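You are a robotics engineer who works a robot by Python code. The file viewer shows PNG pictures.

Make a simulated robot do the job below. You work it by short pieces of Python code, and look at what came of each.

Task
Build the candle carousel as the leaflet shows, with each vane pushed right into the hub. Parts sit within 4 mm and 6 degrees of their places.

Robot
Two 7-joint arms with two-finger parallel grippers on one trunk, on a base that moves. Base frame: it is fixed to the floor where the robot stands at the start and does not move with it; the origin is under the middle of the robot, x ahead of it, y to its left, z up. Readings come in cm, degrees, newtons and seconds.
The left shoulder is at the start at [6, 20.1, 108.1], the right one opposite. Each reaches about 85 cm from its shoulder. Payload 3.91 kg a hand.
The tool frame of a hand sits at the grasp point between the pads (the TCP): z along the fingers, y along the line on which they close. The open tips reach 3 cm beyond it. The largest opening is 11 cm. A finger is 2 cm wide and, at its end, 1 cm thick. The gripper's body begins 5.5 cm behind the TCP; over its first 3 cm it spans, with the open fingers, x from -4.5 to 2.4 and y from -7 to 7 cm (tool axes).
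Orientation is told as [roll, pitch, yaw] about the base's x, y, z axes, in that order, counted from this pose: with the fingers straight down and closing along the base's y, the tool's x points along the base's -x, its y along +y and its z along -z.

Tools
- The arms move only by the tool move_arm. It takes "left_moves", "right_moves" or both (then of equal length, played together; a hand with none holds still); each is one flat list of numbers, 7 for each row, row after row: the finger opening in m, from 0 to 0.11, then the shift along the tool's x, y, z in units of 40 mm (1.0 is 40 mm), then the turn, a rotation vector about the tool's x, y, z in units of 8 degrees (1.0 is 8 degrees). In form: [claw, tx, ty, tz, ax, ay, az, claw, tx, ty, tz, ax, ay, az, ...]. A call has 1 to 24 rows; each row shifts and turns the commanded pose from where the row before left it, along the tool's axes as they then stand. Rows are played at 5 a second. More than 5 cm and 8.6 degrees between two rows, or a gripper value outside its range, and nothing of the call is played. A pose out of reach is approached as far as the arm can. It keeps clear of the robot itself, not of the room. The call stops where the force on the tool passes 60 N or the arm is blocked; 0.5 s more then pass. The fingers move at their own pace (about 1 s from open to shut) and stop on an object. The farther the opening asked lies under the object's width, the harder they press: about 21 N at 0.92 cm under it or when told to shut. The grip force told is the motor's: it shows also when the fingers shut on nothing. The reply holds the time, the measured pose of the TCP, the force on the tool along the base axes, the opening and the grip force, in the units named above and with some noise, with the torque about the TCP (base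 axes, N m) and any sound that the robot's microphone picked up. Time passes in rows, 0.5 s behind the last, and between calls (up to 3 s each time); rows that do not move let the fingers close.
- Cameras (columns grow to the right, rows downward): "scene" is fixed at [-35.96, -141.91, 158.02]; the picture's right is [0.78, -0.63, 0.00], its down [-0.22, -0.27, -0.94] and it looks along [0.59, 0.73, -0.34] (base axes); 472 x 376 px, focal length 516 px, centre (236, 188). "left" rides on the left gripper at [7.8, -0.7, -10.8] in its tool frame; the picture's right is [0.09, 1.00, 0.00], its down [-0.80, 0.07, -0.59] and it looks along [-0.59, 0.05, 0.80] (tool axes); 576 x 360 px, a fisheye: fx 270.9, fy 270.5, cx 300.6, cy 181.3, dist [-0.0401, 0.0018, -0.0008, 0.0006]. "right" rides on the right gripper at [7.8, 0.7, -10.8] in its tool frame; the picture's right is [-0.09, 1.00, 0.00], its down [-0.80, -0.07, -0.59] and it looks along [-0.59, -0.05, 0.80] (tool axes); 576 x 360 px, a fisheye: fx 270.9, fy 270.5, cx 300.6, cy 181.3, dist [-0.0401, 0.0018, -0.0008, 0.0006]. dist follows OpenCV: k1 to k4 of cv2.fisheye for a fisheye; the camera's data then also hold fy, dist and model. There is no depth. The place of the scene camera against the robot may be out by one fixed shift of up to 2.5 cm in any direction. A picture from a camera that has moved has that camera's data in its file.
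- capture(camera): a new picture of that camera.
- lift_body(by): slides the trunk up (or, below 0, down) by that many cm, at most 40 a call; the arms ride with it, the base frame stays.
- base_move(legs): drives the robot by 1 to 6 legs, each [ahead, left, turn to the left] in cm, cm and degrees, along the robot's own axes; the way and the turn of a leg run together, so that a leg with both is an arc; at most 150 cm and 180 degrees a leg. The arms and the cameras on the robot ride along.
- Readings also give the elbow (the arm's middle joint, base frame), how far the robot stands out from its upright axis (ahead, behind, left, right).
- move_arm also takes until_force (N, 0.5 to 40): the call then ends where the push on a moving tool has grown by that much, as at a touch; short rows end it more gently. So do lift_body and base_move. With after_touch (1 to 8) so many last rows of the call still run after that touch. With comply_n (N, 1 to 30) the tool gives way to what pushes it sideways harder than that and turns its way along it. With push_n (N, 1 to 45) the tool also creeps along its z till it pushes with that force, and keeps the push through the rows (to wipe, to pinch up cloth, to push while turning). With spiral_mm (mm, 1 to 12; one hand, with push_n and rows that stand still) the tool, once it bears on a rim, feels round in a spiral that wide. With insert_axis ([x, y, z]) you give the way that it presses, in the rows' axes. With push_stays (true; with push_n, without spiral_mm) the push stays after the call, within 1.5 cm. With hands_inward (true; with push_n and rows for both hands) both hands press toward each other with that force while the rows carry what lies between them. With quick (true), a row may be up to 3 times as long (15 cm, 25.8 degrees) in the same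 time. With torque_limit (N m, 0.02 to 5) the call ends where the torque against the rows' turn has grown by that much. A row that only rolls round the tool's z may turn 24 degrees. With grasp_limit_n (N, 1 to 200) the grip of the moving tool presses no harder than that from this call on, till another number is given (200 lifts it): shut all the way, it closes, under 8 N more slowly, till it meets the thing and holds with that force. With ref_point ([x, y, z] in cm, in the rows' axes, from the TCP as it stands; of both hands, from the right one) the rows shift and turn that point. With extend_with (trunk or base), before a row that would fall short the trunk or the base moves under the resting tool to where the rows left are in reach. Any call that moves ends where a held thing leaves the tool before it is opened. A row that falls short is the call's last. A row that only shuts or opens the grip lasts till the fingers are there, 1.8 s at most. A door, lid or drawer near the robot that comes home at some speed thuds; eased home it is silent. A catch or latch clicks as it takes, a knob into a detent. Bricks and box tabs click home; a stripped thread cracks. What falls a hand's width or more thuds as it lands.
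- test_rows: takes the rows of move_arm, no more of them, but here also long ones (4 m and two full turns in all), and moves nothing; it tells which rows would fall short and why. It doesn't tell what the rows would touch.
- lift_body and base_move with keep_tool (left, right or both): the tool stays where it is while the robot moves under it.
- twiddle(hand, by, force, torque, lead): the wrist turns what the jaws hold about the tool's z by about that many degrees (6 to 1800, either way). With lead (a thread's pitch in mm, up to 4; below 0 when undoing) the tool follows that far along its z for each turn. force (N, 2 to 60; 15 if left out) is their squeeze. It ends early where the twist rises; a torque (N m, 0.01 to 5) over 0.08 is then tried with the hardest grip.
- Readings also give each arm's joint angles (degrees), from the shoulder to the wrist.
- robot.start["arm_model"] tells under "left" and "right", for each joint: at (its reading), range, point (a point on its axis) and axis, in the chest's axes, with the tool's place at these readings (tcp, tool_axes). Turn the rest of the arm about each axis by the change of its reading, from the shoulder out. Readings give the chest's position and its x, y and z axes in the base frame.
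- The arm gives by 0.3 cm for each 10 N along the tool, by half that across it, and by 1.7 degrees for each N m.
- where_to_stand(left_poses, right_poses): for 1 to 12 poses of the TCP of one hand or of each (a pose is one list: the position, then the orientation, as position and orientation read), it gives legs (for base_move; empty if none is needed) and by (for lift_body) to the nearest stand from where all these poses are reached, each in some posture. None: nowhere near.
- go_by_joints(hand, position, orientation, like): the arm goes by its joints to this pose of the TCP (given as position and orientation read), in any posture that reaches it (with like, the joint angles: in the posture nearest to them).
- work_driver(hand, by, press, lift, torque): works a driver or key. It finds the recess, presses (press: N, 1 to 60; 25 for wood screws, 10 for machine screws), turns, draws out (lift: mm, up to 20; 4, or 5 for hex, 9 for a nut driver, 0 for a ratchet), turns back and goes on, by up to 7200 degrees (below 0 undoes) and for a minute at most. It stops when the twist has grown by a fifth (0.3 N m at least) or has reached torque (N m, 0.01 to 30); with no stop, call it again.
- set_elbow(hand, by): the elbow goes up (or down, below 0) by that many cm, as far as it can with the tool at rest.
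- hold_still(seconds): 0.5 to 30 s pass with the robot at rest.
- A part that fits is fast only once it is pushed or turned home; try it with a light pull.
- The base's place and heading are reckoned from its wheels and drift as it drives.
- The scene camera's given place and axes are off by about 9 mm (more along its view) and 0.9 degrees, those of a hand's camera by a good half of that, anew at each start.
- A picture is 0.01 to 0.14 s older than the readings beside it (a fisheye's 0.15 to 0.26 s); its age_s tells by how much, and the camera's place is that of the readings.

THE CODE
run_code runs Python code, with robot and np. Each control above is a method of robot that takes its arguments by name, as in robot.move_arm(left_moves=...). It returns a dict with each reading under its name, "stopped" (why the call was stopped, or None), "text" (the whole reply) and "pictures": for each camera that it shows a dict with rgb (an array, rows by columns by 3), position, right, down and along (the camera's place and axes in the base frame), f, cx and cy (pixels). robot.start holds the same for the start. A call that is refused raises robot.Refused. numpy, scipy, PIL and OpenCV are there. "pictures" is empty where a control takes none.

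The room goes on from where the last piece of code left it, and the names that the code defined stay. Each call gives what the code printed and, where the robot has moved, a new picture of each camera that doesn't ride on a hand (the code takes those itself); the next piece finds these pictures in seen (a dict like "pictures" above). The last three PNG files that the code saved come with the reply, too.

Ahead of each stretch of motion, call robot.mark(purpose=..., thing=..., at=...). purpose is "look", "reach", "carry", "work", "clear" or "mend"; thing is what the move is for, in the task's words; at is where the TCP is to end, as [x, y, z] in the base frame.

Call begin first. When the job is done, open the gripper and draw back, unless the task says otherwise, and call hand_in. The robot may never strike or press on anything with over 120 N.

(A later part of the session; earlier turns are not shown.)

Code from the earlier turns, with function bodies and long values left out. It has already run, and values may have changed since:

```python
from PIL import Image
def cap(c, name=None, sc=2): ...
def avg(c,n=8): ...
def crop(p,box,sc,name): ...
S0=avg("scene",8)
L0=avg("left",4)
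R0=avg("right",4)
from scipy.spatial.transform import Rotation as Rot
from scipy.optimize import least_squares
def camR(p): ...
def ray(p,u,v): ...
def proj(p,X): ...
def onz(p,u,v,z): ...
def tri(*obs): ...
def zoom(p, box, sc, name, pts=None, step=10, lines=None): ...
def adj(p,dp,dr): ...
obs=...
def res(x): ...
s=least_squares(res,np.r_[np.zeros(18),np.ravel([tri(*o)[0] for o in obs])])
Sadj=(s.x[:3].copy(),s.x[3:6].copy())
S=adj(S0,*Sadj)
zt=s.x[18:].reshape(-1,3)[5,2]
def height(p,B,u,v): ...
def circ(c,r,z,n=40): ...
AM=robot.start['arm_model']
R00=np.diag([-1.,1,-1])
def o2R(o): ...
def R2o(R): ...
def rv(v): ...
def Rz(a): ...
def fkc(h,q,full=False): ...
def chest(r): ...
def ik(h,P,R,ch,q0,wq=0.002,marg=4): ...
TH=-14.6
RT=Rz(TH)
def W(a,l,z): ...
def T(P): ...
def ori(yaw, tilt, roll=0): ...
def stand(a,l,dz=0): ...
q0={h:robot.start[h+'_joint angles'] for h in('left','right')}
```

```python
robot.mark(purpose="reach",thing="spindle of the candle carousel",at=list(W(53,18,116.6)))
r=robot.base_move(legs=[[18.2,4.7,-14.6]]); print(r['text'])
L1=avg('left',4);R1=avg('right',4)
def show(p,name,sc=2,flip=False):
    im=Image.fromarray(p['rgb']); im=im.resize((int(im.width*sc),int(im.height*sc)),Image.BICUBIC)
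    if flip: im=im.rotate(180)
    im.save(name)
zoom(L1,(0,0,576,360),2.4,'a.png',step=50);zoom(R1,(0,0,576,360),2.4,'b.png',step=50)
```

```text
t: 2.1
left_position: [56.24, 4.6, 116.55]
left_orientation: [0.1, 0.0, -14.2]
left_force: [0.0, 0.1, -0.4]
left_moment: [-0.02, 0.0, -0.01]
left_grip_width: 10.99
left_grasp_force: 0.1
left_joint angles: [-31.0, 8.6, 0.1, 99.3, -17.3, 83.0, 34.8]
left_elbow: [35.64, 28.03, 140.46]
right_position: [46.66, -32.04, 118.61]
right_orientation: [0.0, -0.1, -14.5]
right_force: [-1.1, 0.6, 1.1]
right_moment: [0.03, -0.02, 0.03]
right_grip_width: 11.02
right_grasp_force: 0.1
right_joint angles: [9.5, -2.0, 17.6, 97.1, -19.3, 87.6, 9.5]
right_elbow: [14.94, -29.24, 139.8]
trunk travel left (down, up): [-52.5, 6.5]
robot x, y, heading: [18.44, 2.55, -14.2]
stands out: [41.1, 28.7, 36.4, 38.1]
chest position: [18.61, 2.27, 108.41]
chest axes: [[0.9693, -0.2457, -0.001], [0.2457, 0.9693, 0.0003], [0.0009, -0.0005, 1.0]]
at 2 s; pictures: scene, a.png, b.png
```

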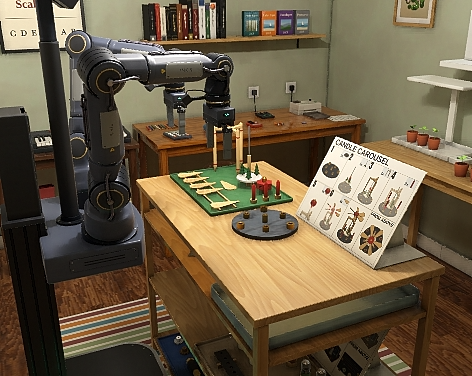

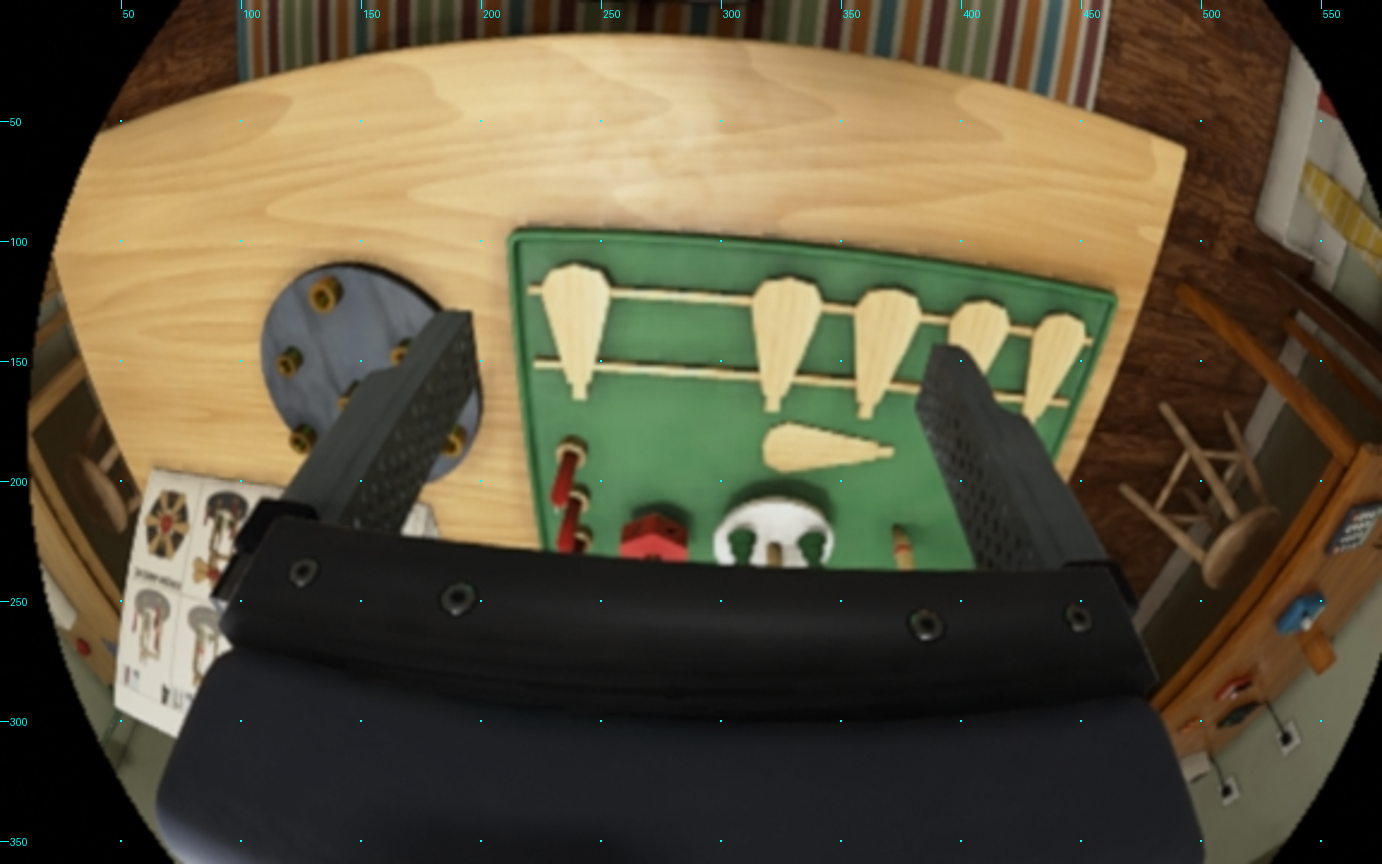

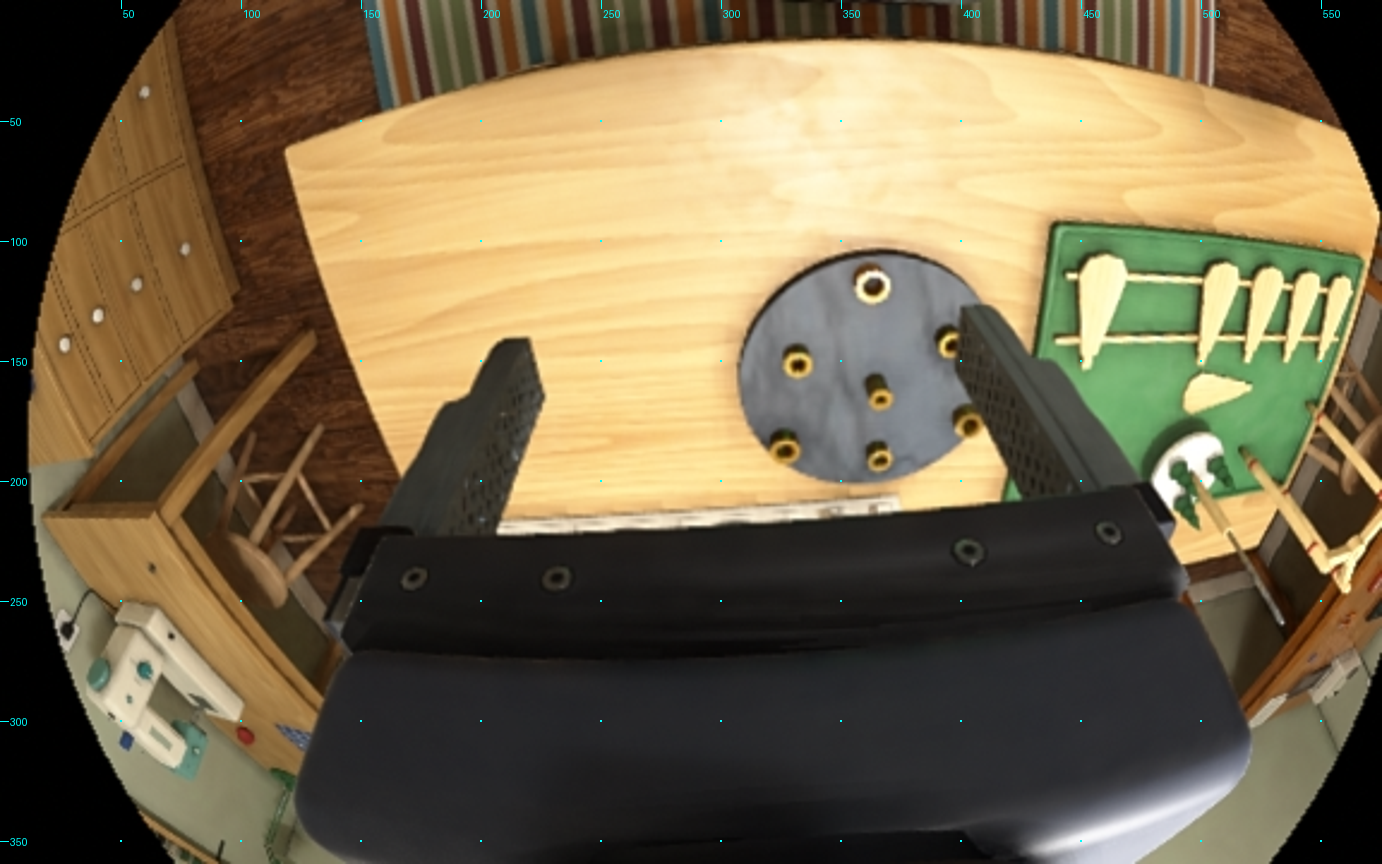

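```python
def state(n=8):
    A=[robot.capture(camera='left') for i in range(n)]
    return A
A=state(); print(A[0].keys()); 
for a in A[:4]: print(a.get('left_position'),a.get('left_orientation'),a.get('left_force'),a['pictures']['left']['position'],a['pictures']['left']['along'],a.get('t'))
from scipy.spatial.transform import Slerp
from scipy.interpolate import PchipInterpolator
def pose(r,h): return np.array(r[h+'_position'],float),o2R(r[h+'_orientation'])
def ang(Ra,Rb): return np.degrees(np.linalg.norm(Rot.from_matrix(Ra.T@Rb).as_rotvec()))
def dense(start,wps,blend=3.):
    # start,wps: (P,R,claw); corners rounded by smoothing in path length (cm; 8 deg counts as 4.5 cm)
    K=[start]+list(wps); s=[0]
    for a,b in zip(K[:-1],K[1:]): s.append(s[-1]+max(np.linalg.norm(a[0]-b[0]),ang(a[1],b[1])*4.5/8,1e-3))
    s=np.array(s); u=np.linspace(0,s[-1],400)
    P=np.array([np.interp(u,s,[k[0][i] for k in K]) for i in range(3)]).T
    Q=Slerp(s,Rot.from_matrix([k[1] for k in K]))(np.clip(u,0,s[-1])).as_quat()
    for i in range(1,400):
        if Q[i]@Q[i-1]<0: Q[i]*=-1
    C=np.interp(u,s,[k[2] for k in K]); X=np.c_[P,Q,C]; w=int(blend/s[-1]*399)
    if len(K)>2 and w>0:
        X=np.array([X[i-min(w,i,399-i):i+min(w,i,399-i)+1].mean(0) for i in range(400)])
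    return X,s[-1]
def prof(n,ramp=2.5):
    v=np.minimum(1,np.minimum((np.arange(n)+.8)/ramp,(n-np.arange(n)-.4)/ramp)); return np.cumsum(v)/v.sum()
def sample(X,n):
    f=prof(n)*399; Y=np.array([np.interp(f,np.arange(400),X[:,i]) for i in range(8)]).T
    return [(y[:3],Rot.from_quat(y[3:7]).as_matrix(),y[7]) for y in Y]
def torows(start,seq):
    P,R=start[:2]; out=[]
    for p,Q,c in seq:
        out.append([float(np.clip(c/100,0,.11))]+list(R.T@(p-P)/4)+list(np.degrees(Rot.from_matrix(R.T@Q).as_rotvec())/8)); P,R=p,Q
    return np.array(out)
CMD={h:(*pose(r,h),11.) for h in('left','right')}; LAST=r
def plan(paths,step=4.2,n=None,blend=3.):
    D={h:dense(CMD[h],w,blend) for h,w in paths.items()}
    if n is None:
        n=2
        while max(d[1] for d in D.values())*np.diff(np.r_[0,prof(n)]).max()>step: n+=1
    seq={h:sample(D[h][0],n) for h in D}
    return seq,{h:torows(CMD[h],seq[h]) for h in D}
def brief(r,hs=('left','right')):
    print('t',r['t'],'stopped:',r['stopped'])
    for h in hs:
        P,R=pose(r,h); print(h,'T',T(P),'err',T(P-CMD[h][0]),'dR',T(np.degrees(Rot.from_matrix(R@CMD[h][1].T).as_rotvec())),'F',T(r[h+'_force']),'M',T(r[h+'_moment']),'w',r[h+'_grip_width'],r[h+'_grasp_force'],'q',np.round(r[h+'_joint angles']))
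    ex=[l for l in r['text'].split('\n') if not l.startswith(('t:','left_','right_','trunk travel','robot x','stands out','chest '))]
    if ex: print(ex)
def test(paths,**k):
    seq,rows=plan(paths,**k); n=len(next(iter(rows.values())))
    if n>24: seq,rows=plan(paths,n=24)
    t=robot.test_rows(**{h+'_moves':[float(x) for x in rows[h].ravel()] for h in rows}); print(n,t['text'])
def go(paths,step=4.2,n=None,blend=3.,hold=0,**kw):
    global LAST
    seq,rows=plan(paths,step,n,blend)
    for h in rows:
        for i in range(hold): rows[h]=np.vstack([rows[h],[rows[h][-1,0],0,0,0,0,0,0]]); seq[h].append(seq[h][-1])
    N=len(next(iter(rows.values())))
    for i in range(0,N,24):
        r=robot.move_arm(**{h+'_moves':[float(x) for x in rows[h][i:i+24].ravel()] for h in rows},**kw); LAST=r
        for h in rows: CMD[h]=seq[h][min(i+24,N)-1]
        if r['stopped']: break
    brief(r,list(rows))
    if r['stopped']:
        for h in rows: CMD[h]=(*pose(r,h),CMD[h][2])
    return r
test({'left':[(W(67,25.9,110),ori(0,40),6)],'right':[(W(69,-26,105),ori(0,48),11)]})
```

```text
dict_keys(['stopped', 'text', 'taken', 'pictures'])
None None None [ 48.28   5.9  127.36] [ 0.59 -0.09 -0.8 ] None
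None None None [ 48.28   5.9  127.36] [ 0.59 -0.09 -0.8 ] None
None None None [ 48.28   5.9  127.36] [ 0.59 -0.09 -0.8 ] None
None None None [ 48.28   5.9  127.36] [ 0.59 -0.09 -0.8 ] None
9 every row is in reach
at 2 s; pictures: scene
```

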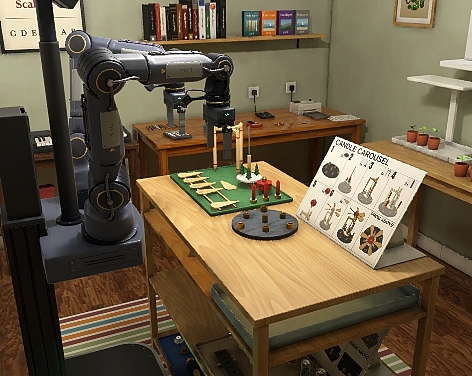

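```python
robot.mark(purpose="reach",thing="spindle",at=list(W(67,25.9,110)))
r=go({'left':[(W(67,25.9,110),ori(0,40),9)],'right':[(W(69,-26,105),ori(0,48),11)]})
L2=avg('left',6);R2=avg('right',6); r2=r
def flipsave(p,name,sc=2.4,box=None):
    im=Image.fromarray(p['rgb'])
    if box: im=im.crop(box)
    im.resize((int(im.width*sc),int(im.height*sc)),Image.BICUBIC).rotate(180).save(name)
flipsave(L2,'a.png');flipsave(R2,'b.png'); print(repr(L2['position'].tolist()),L2['along'].tolist())
```

```text
t 5.5 stopped: None
left T [ 66.71  26.01 109.97] err [-0.29  0.11 -0.03] dR [-0.   0.1  0. ] F [-0.5  -0.85  1.1 ] M [-0.01 -0.    0.  ] w 9.03 0.1 q [-23.   9. -11. 115. -53.  28.  48.]
right T [ 68.86 -26.16 104.83] err [-0.14 -0.16 -0.17] dR [-0.   0.2  0.2] F [ 0.27  0.17 -0.1 ] M [-0.01 -0.03  0.04] w 11.02 0.1 q [ 16.  11.  -1. 116. -33.   1.   8.]
["left joints allow a turn about the tool's z of: [220.0, -130.0]", "right joints allow a turn about the tool's z of: [270.0, -230.0]"]
[58.31, 10.81, 113.08] [0.9522, -0.1933, -0.2366]
at 5 s; pictures: scene, a.png, b.png
```

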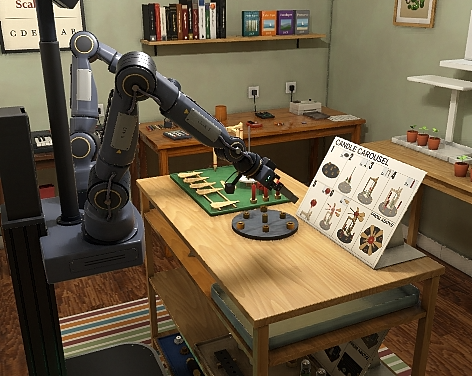

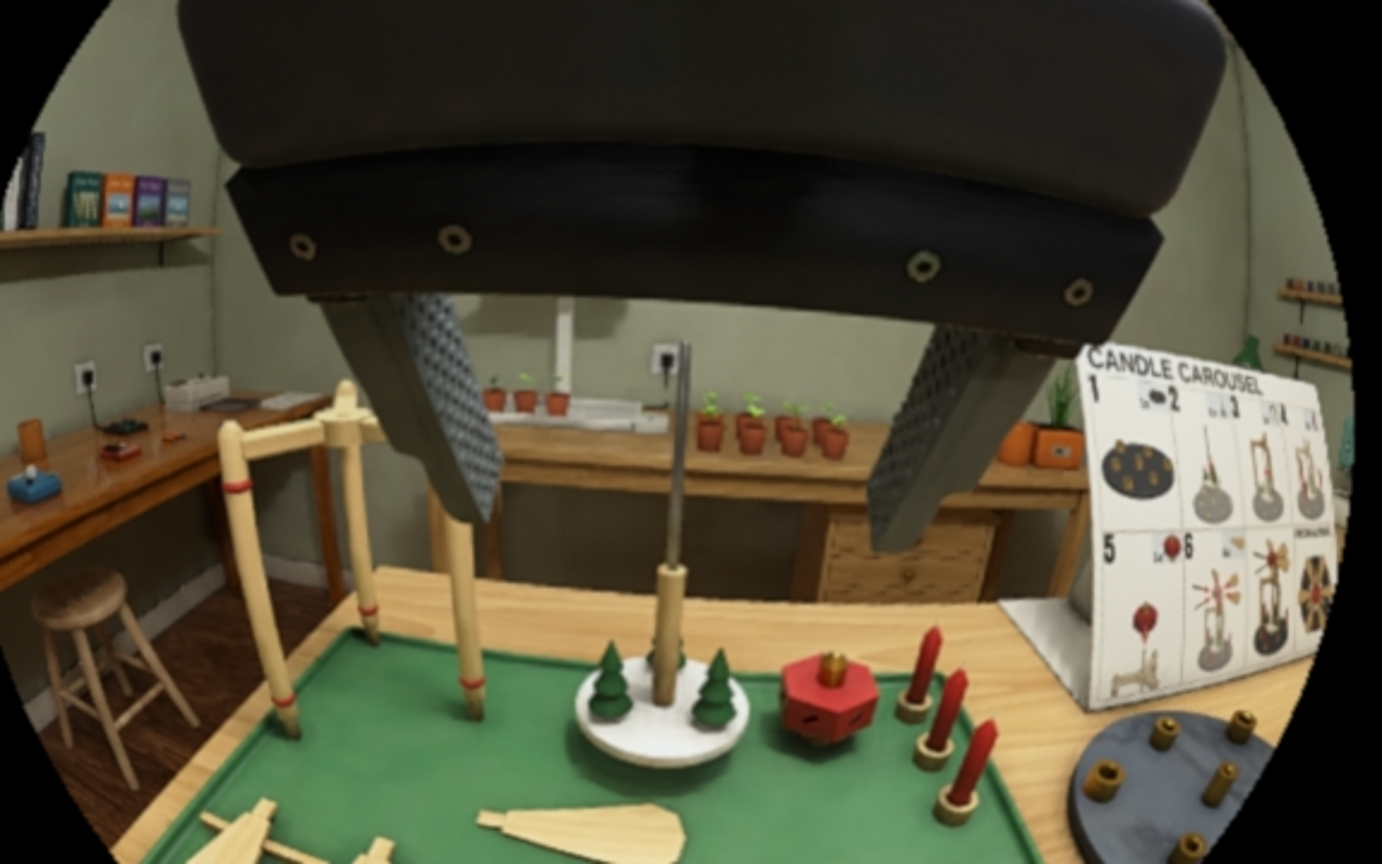

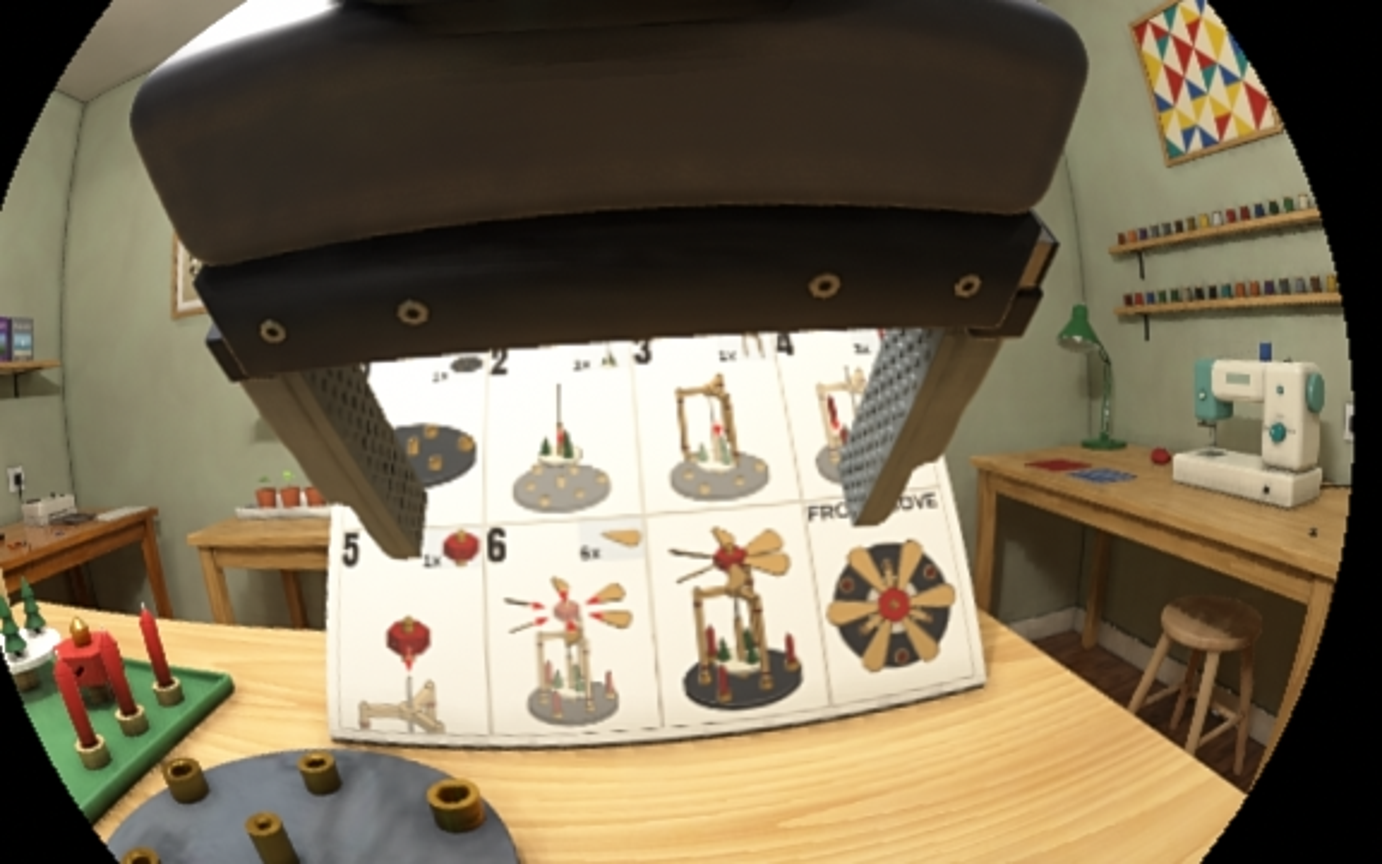

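```python
flipsave(R2,'a.png',5.2,(160,45,445,235))
flipsave(L2,'b.png',7,(150,10,345,135))
flipsave(R2,'c.png',10,(470,20,576,135))
```

```text
at 5 s; pictures: a.png, b.png, c.png
```

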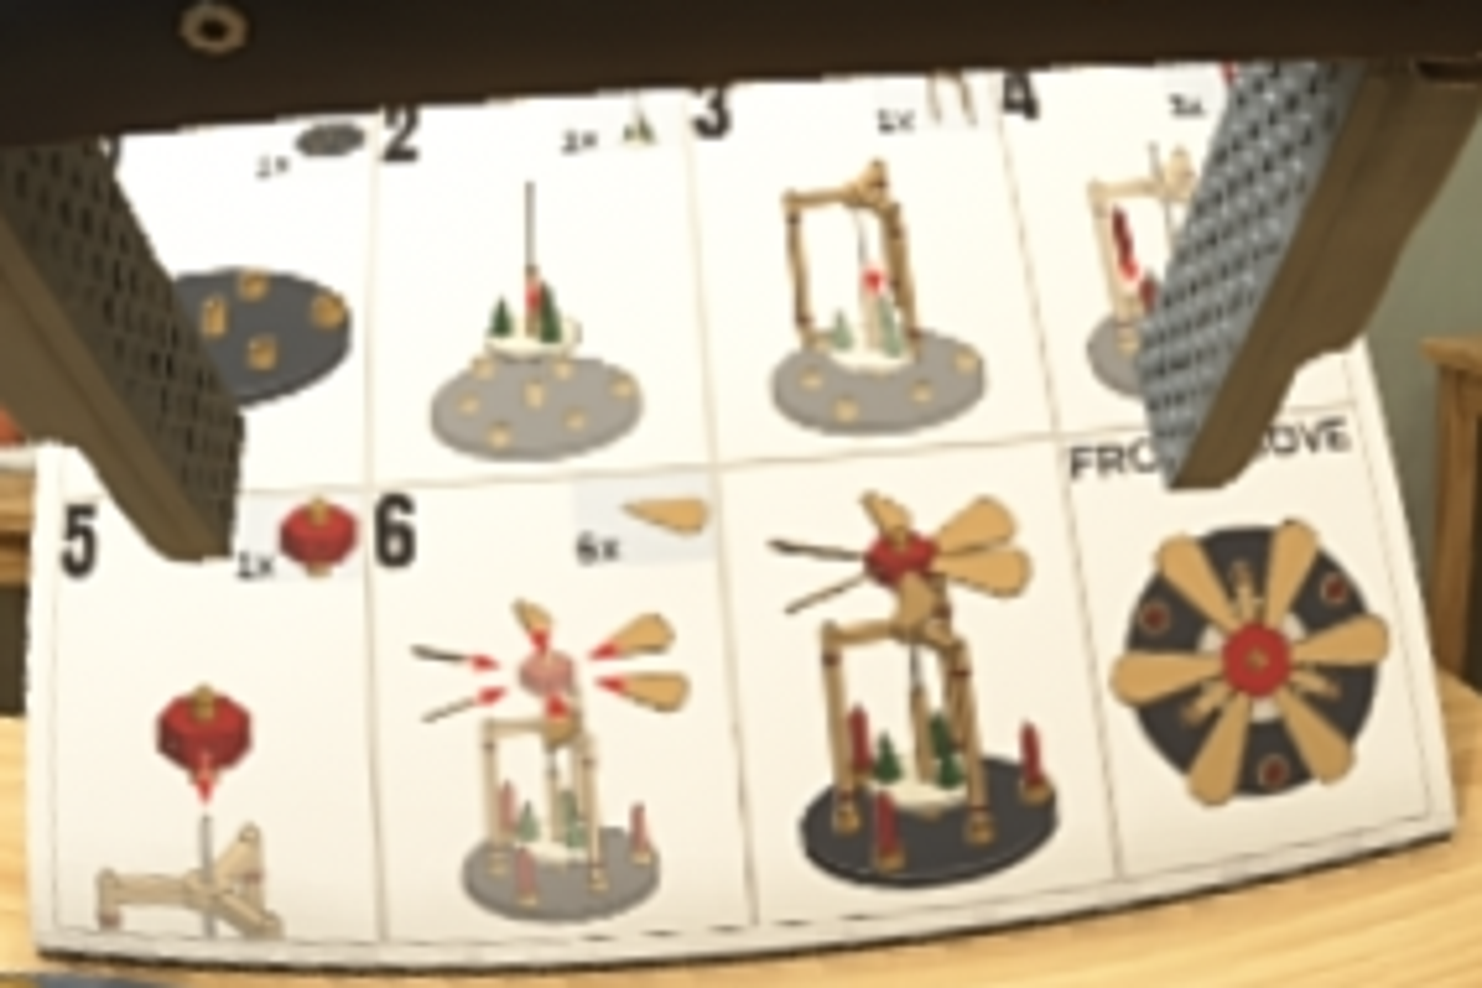

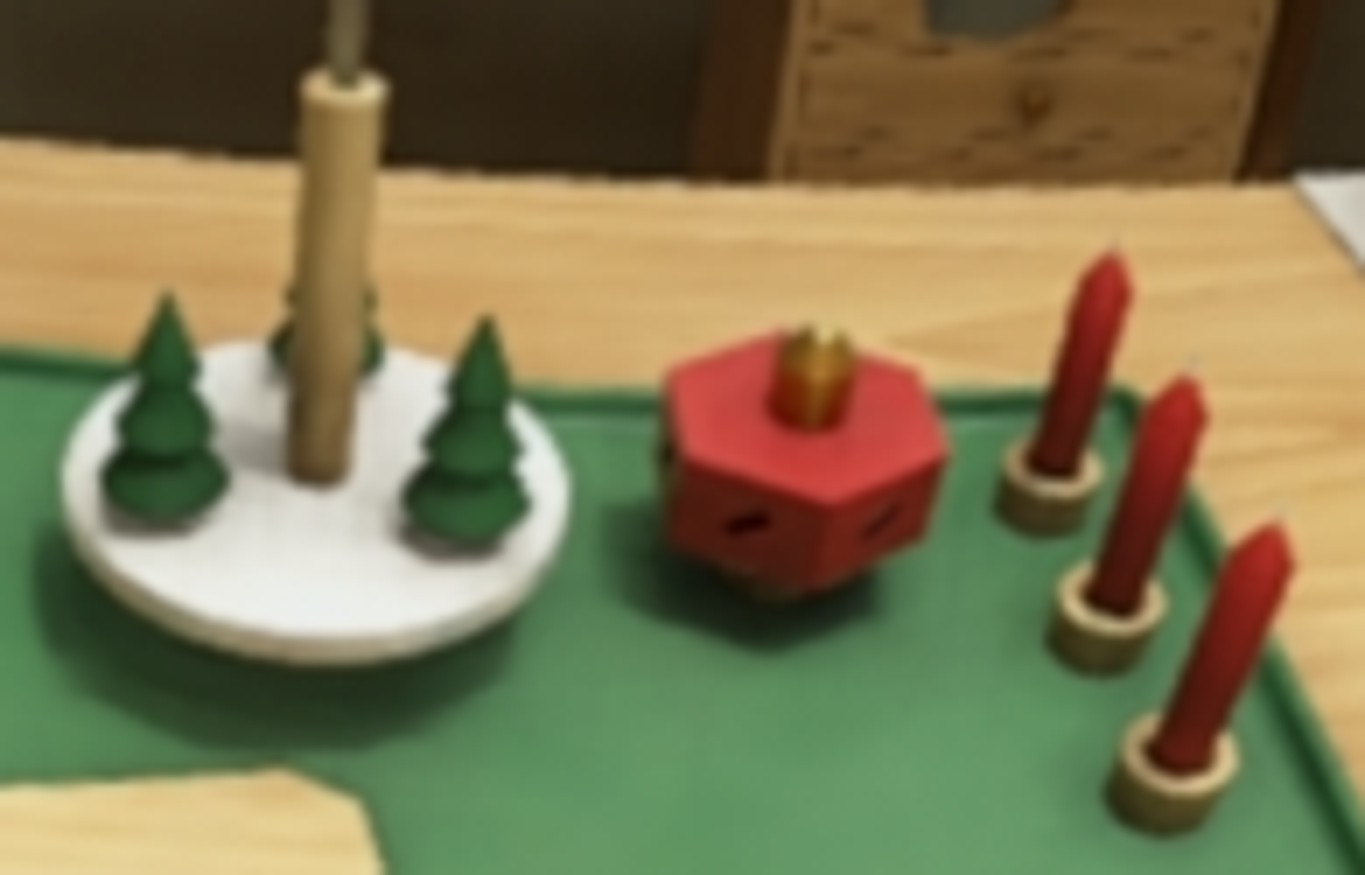

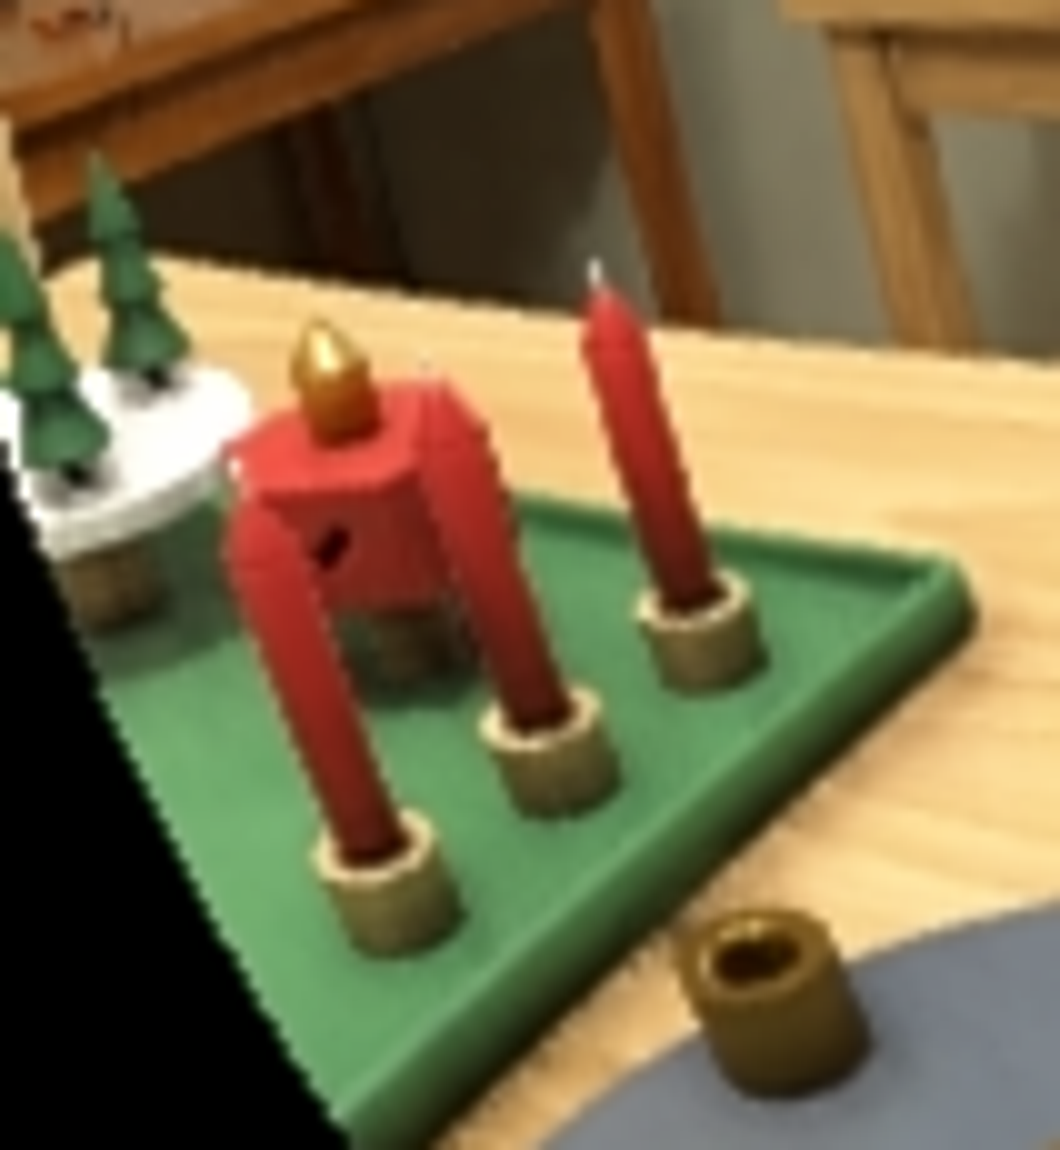

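```python
def montage(files,name,cols=2):
    ims=[Image.open(f) for f in files]; w=max(i.width for i in ims);h=max(i.height for i in ims)
    M=Image.new('RGB',(w*cols,h*((len(ims)+cols-1)//cols)))
    for k,i in enumerate(ims): M.paste(i,((k%cols)*w,(k//cols)*h))
    M.save(name)
import os; os.makedirs('/tmp/w',exist_ok=True)
zoom(R1,(300,95,430,205),6,'/tmp/w/1.png');zoom(L1,(100,100,230,210),6,'/tmp/w/2.png')
zoom(L2,(30,0,160,75),6,'/tmp/w/3.png');zoom(R2,(370,0,550,75),4.3,'/tmp/w/4.png')
montage([f'/tmp/w/{i}.png' for i in(1,2,3,4)],'a.png')
zoom(L2,(150,0,500,230),4.2,'b.png')
zoom(L1,(205,85,475,245),5.5,'c.png')
```

```text
at 5 s; pictures: a.png, b.png, c.png
```

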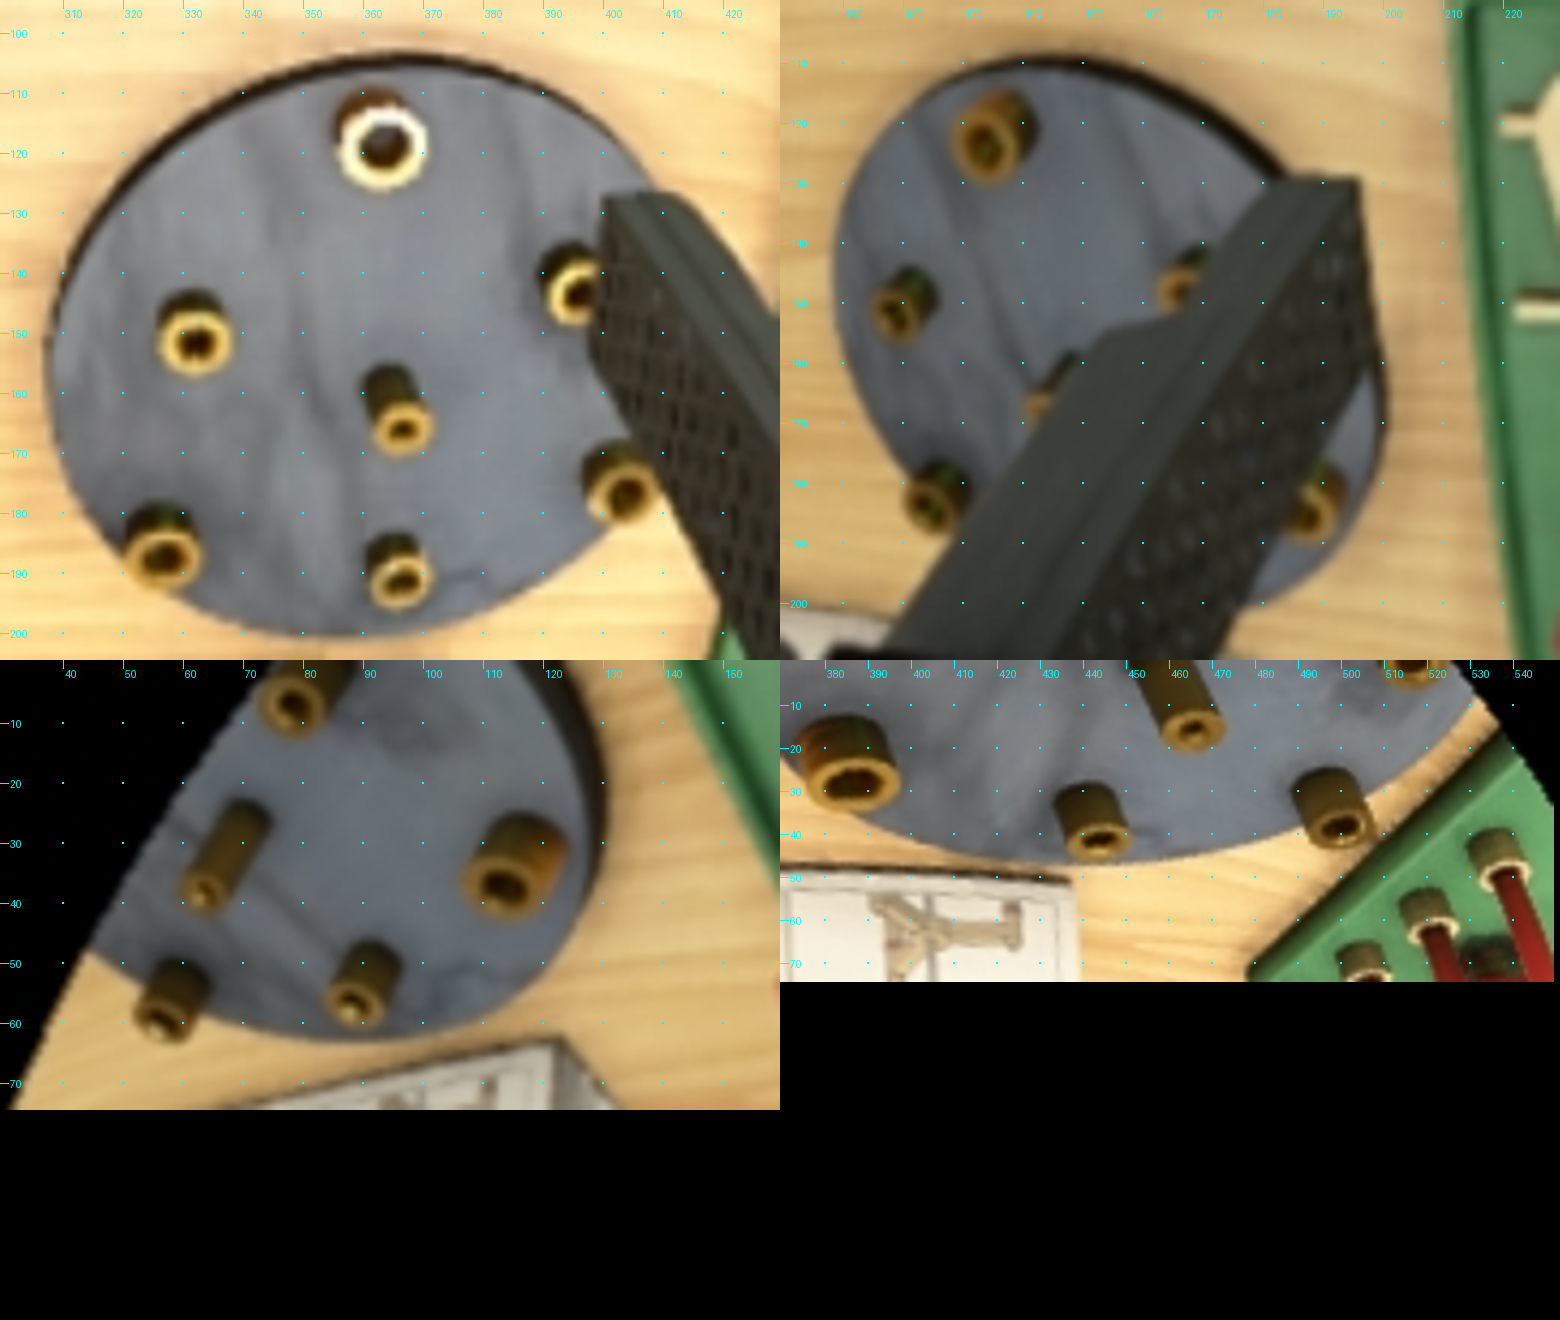

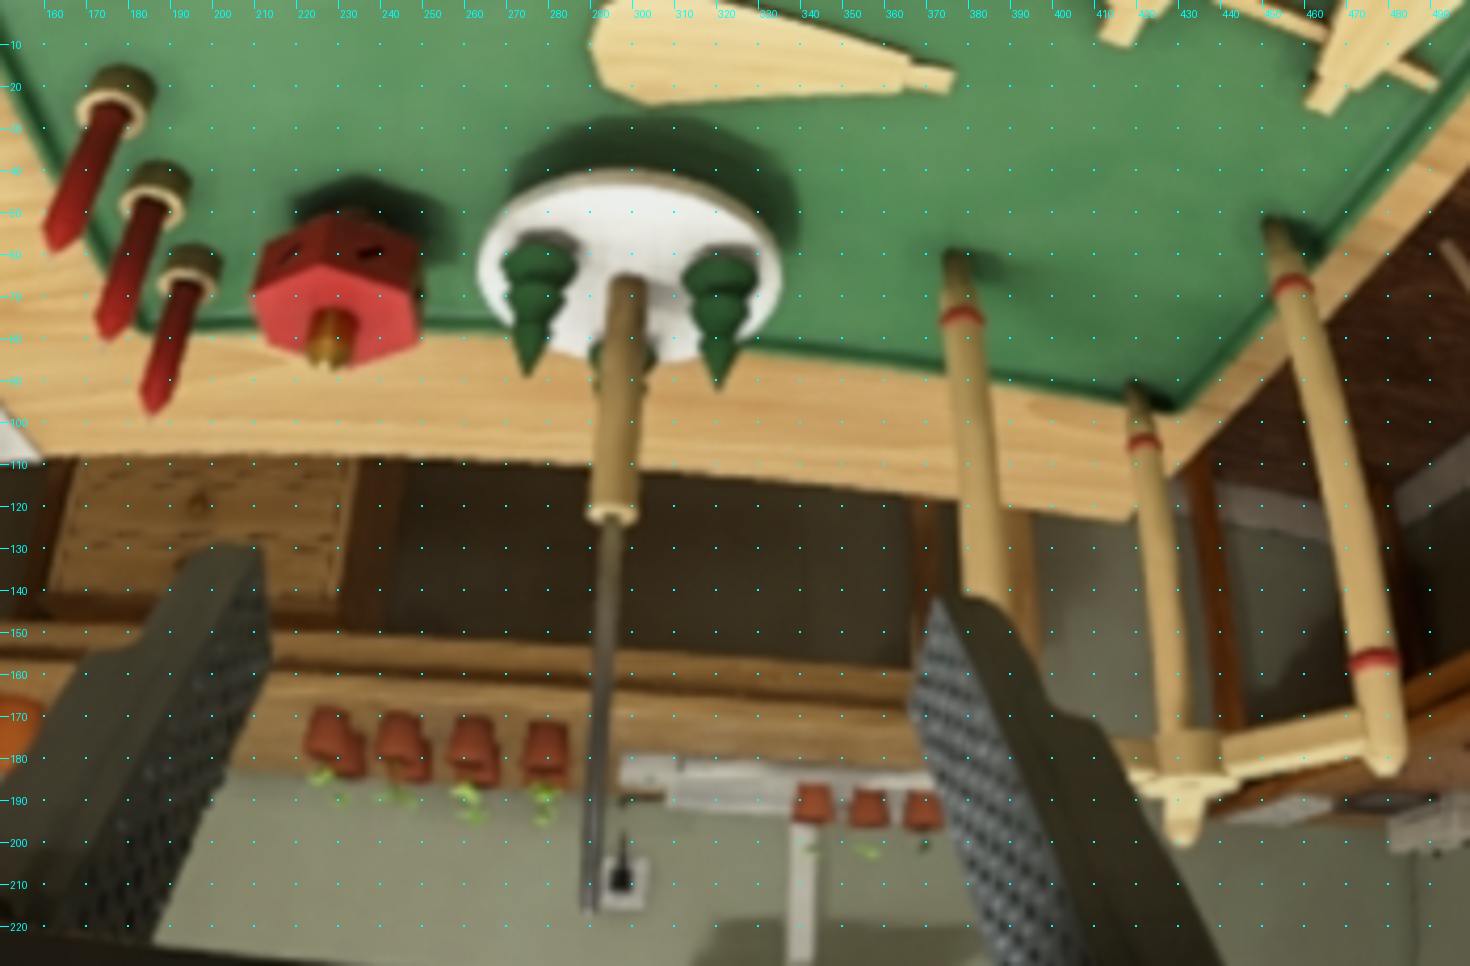

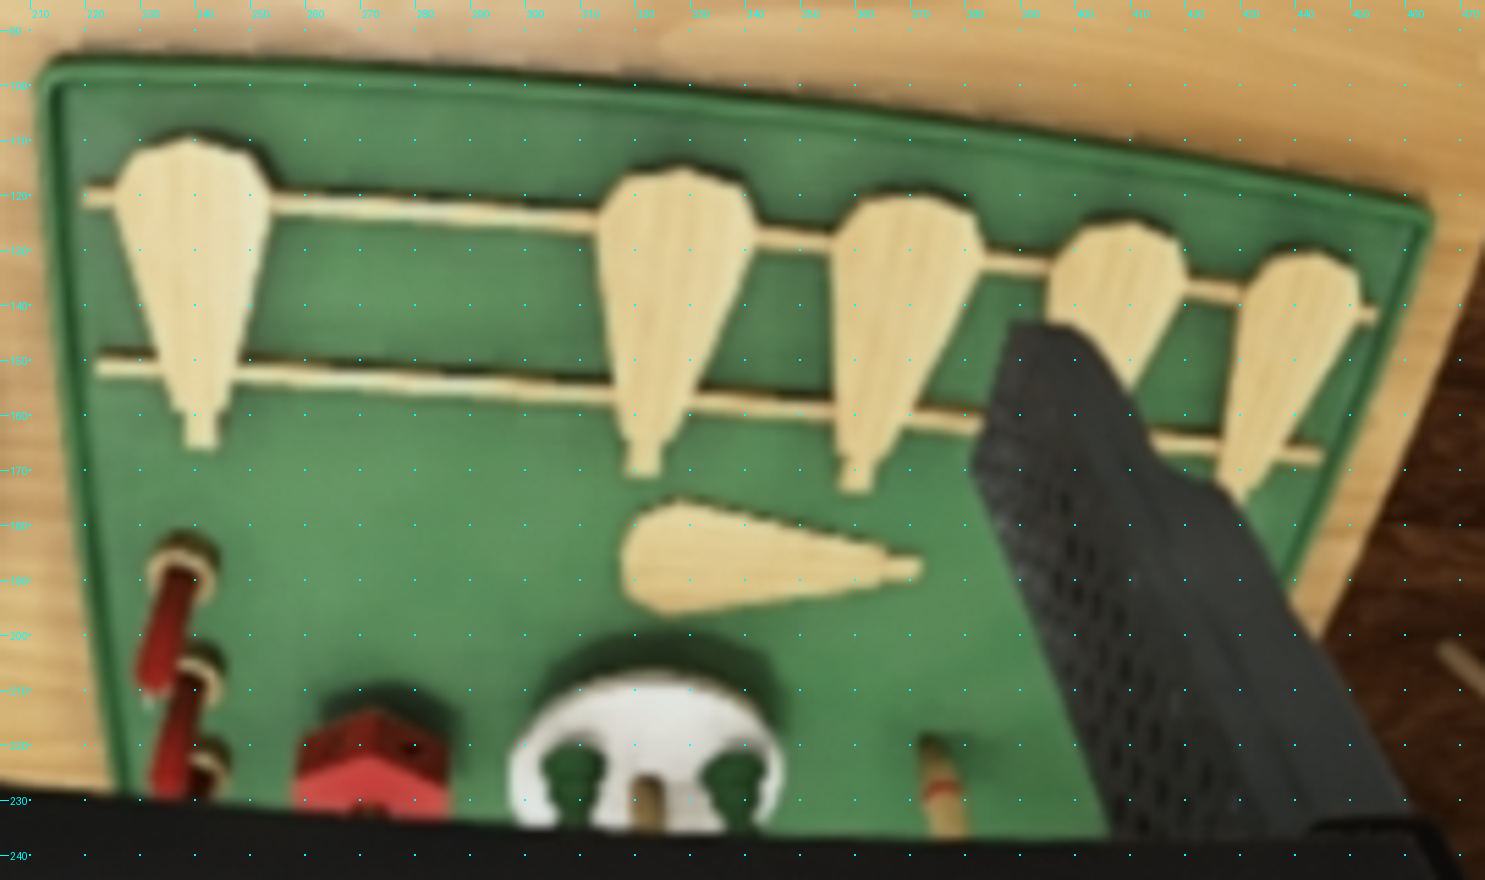

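```python
zoom(R1,(425,85,576,270),7,'a.png')
zoom(R2,(465,15,576,130),9,'b.png')
zoom(R1,(105,45,135,75),10,'/tmp/w/1.png');zoom(L1,(478,45,508,75),10,'/tmp/w/2.png');zoom(R1,(358,195,388,225),10,'/tmp/w/3.png');zoom(L1,(50,180,80,210),10,'/tmp/w/4.png');zoom(R2,(150,60,180,90),10,'/tmp/w/5.png');zoom(L1,(165,198,195,228),10,'/tmp/w/6.png')
montage([f'/tmp/w/{i}.png' for i in range(1,7)],'c.png',3)
```

```text
at 5 s; pictures: 5.png, 6.png, c.png
```

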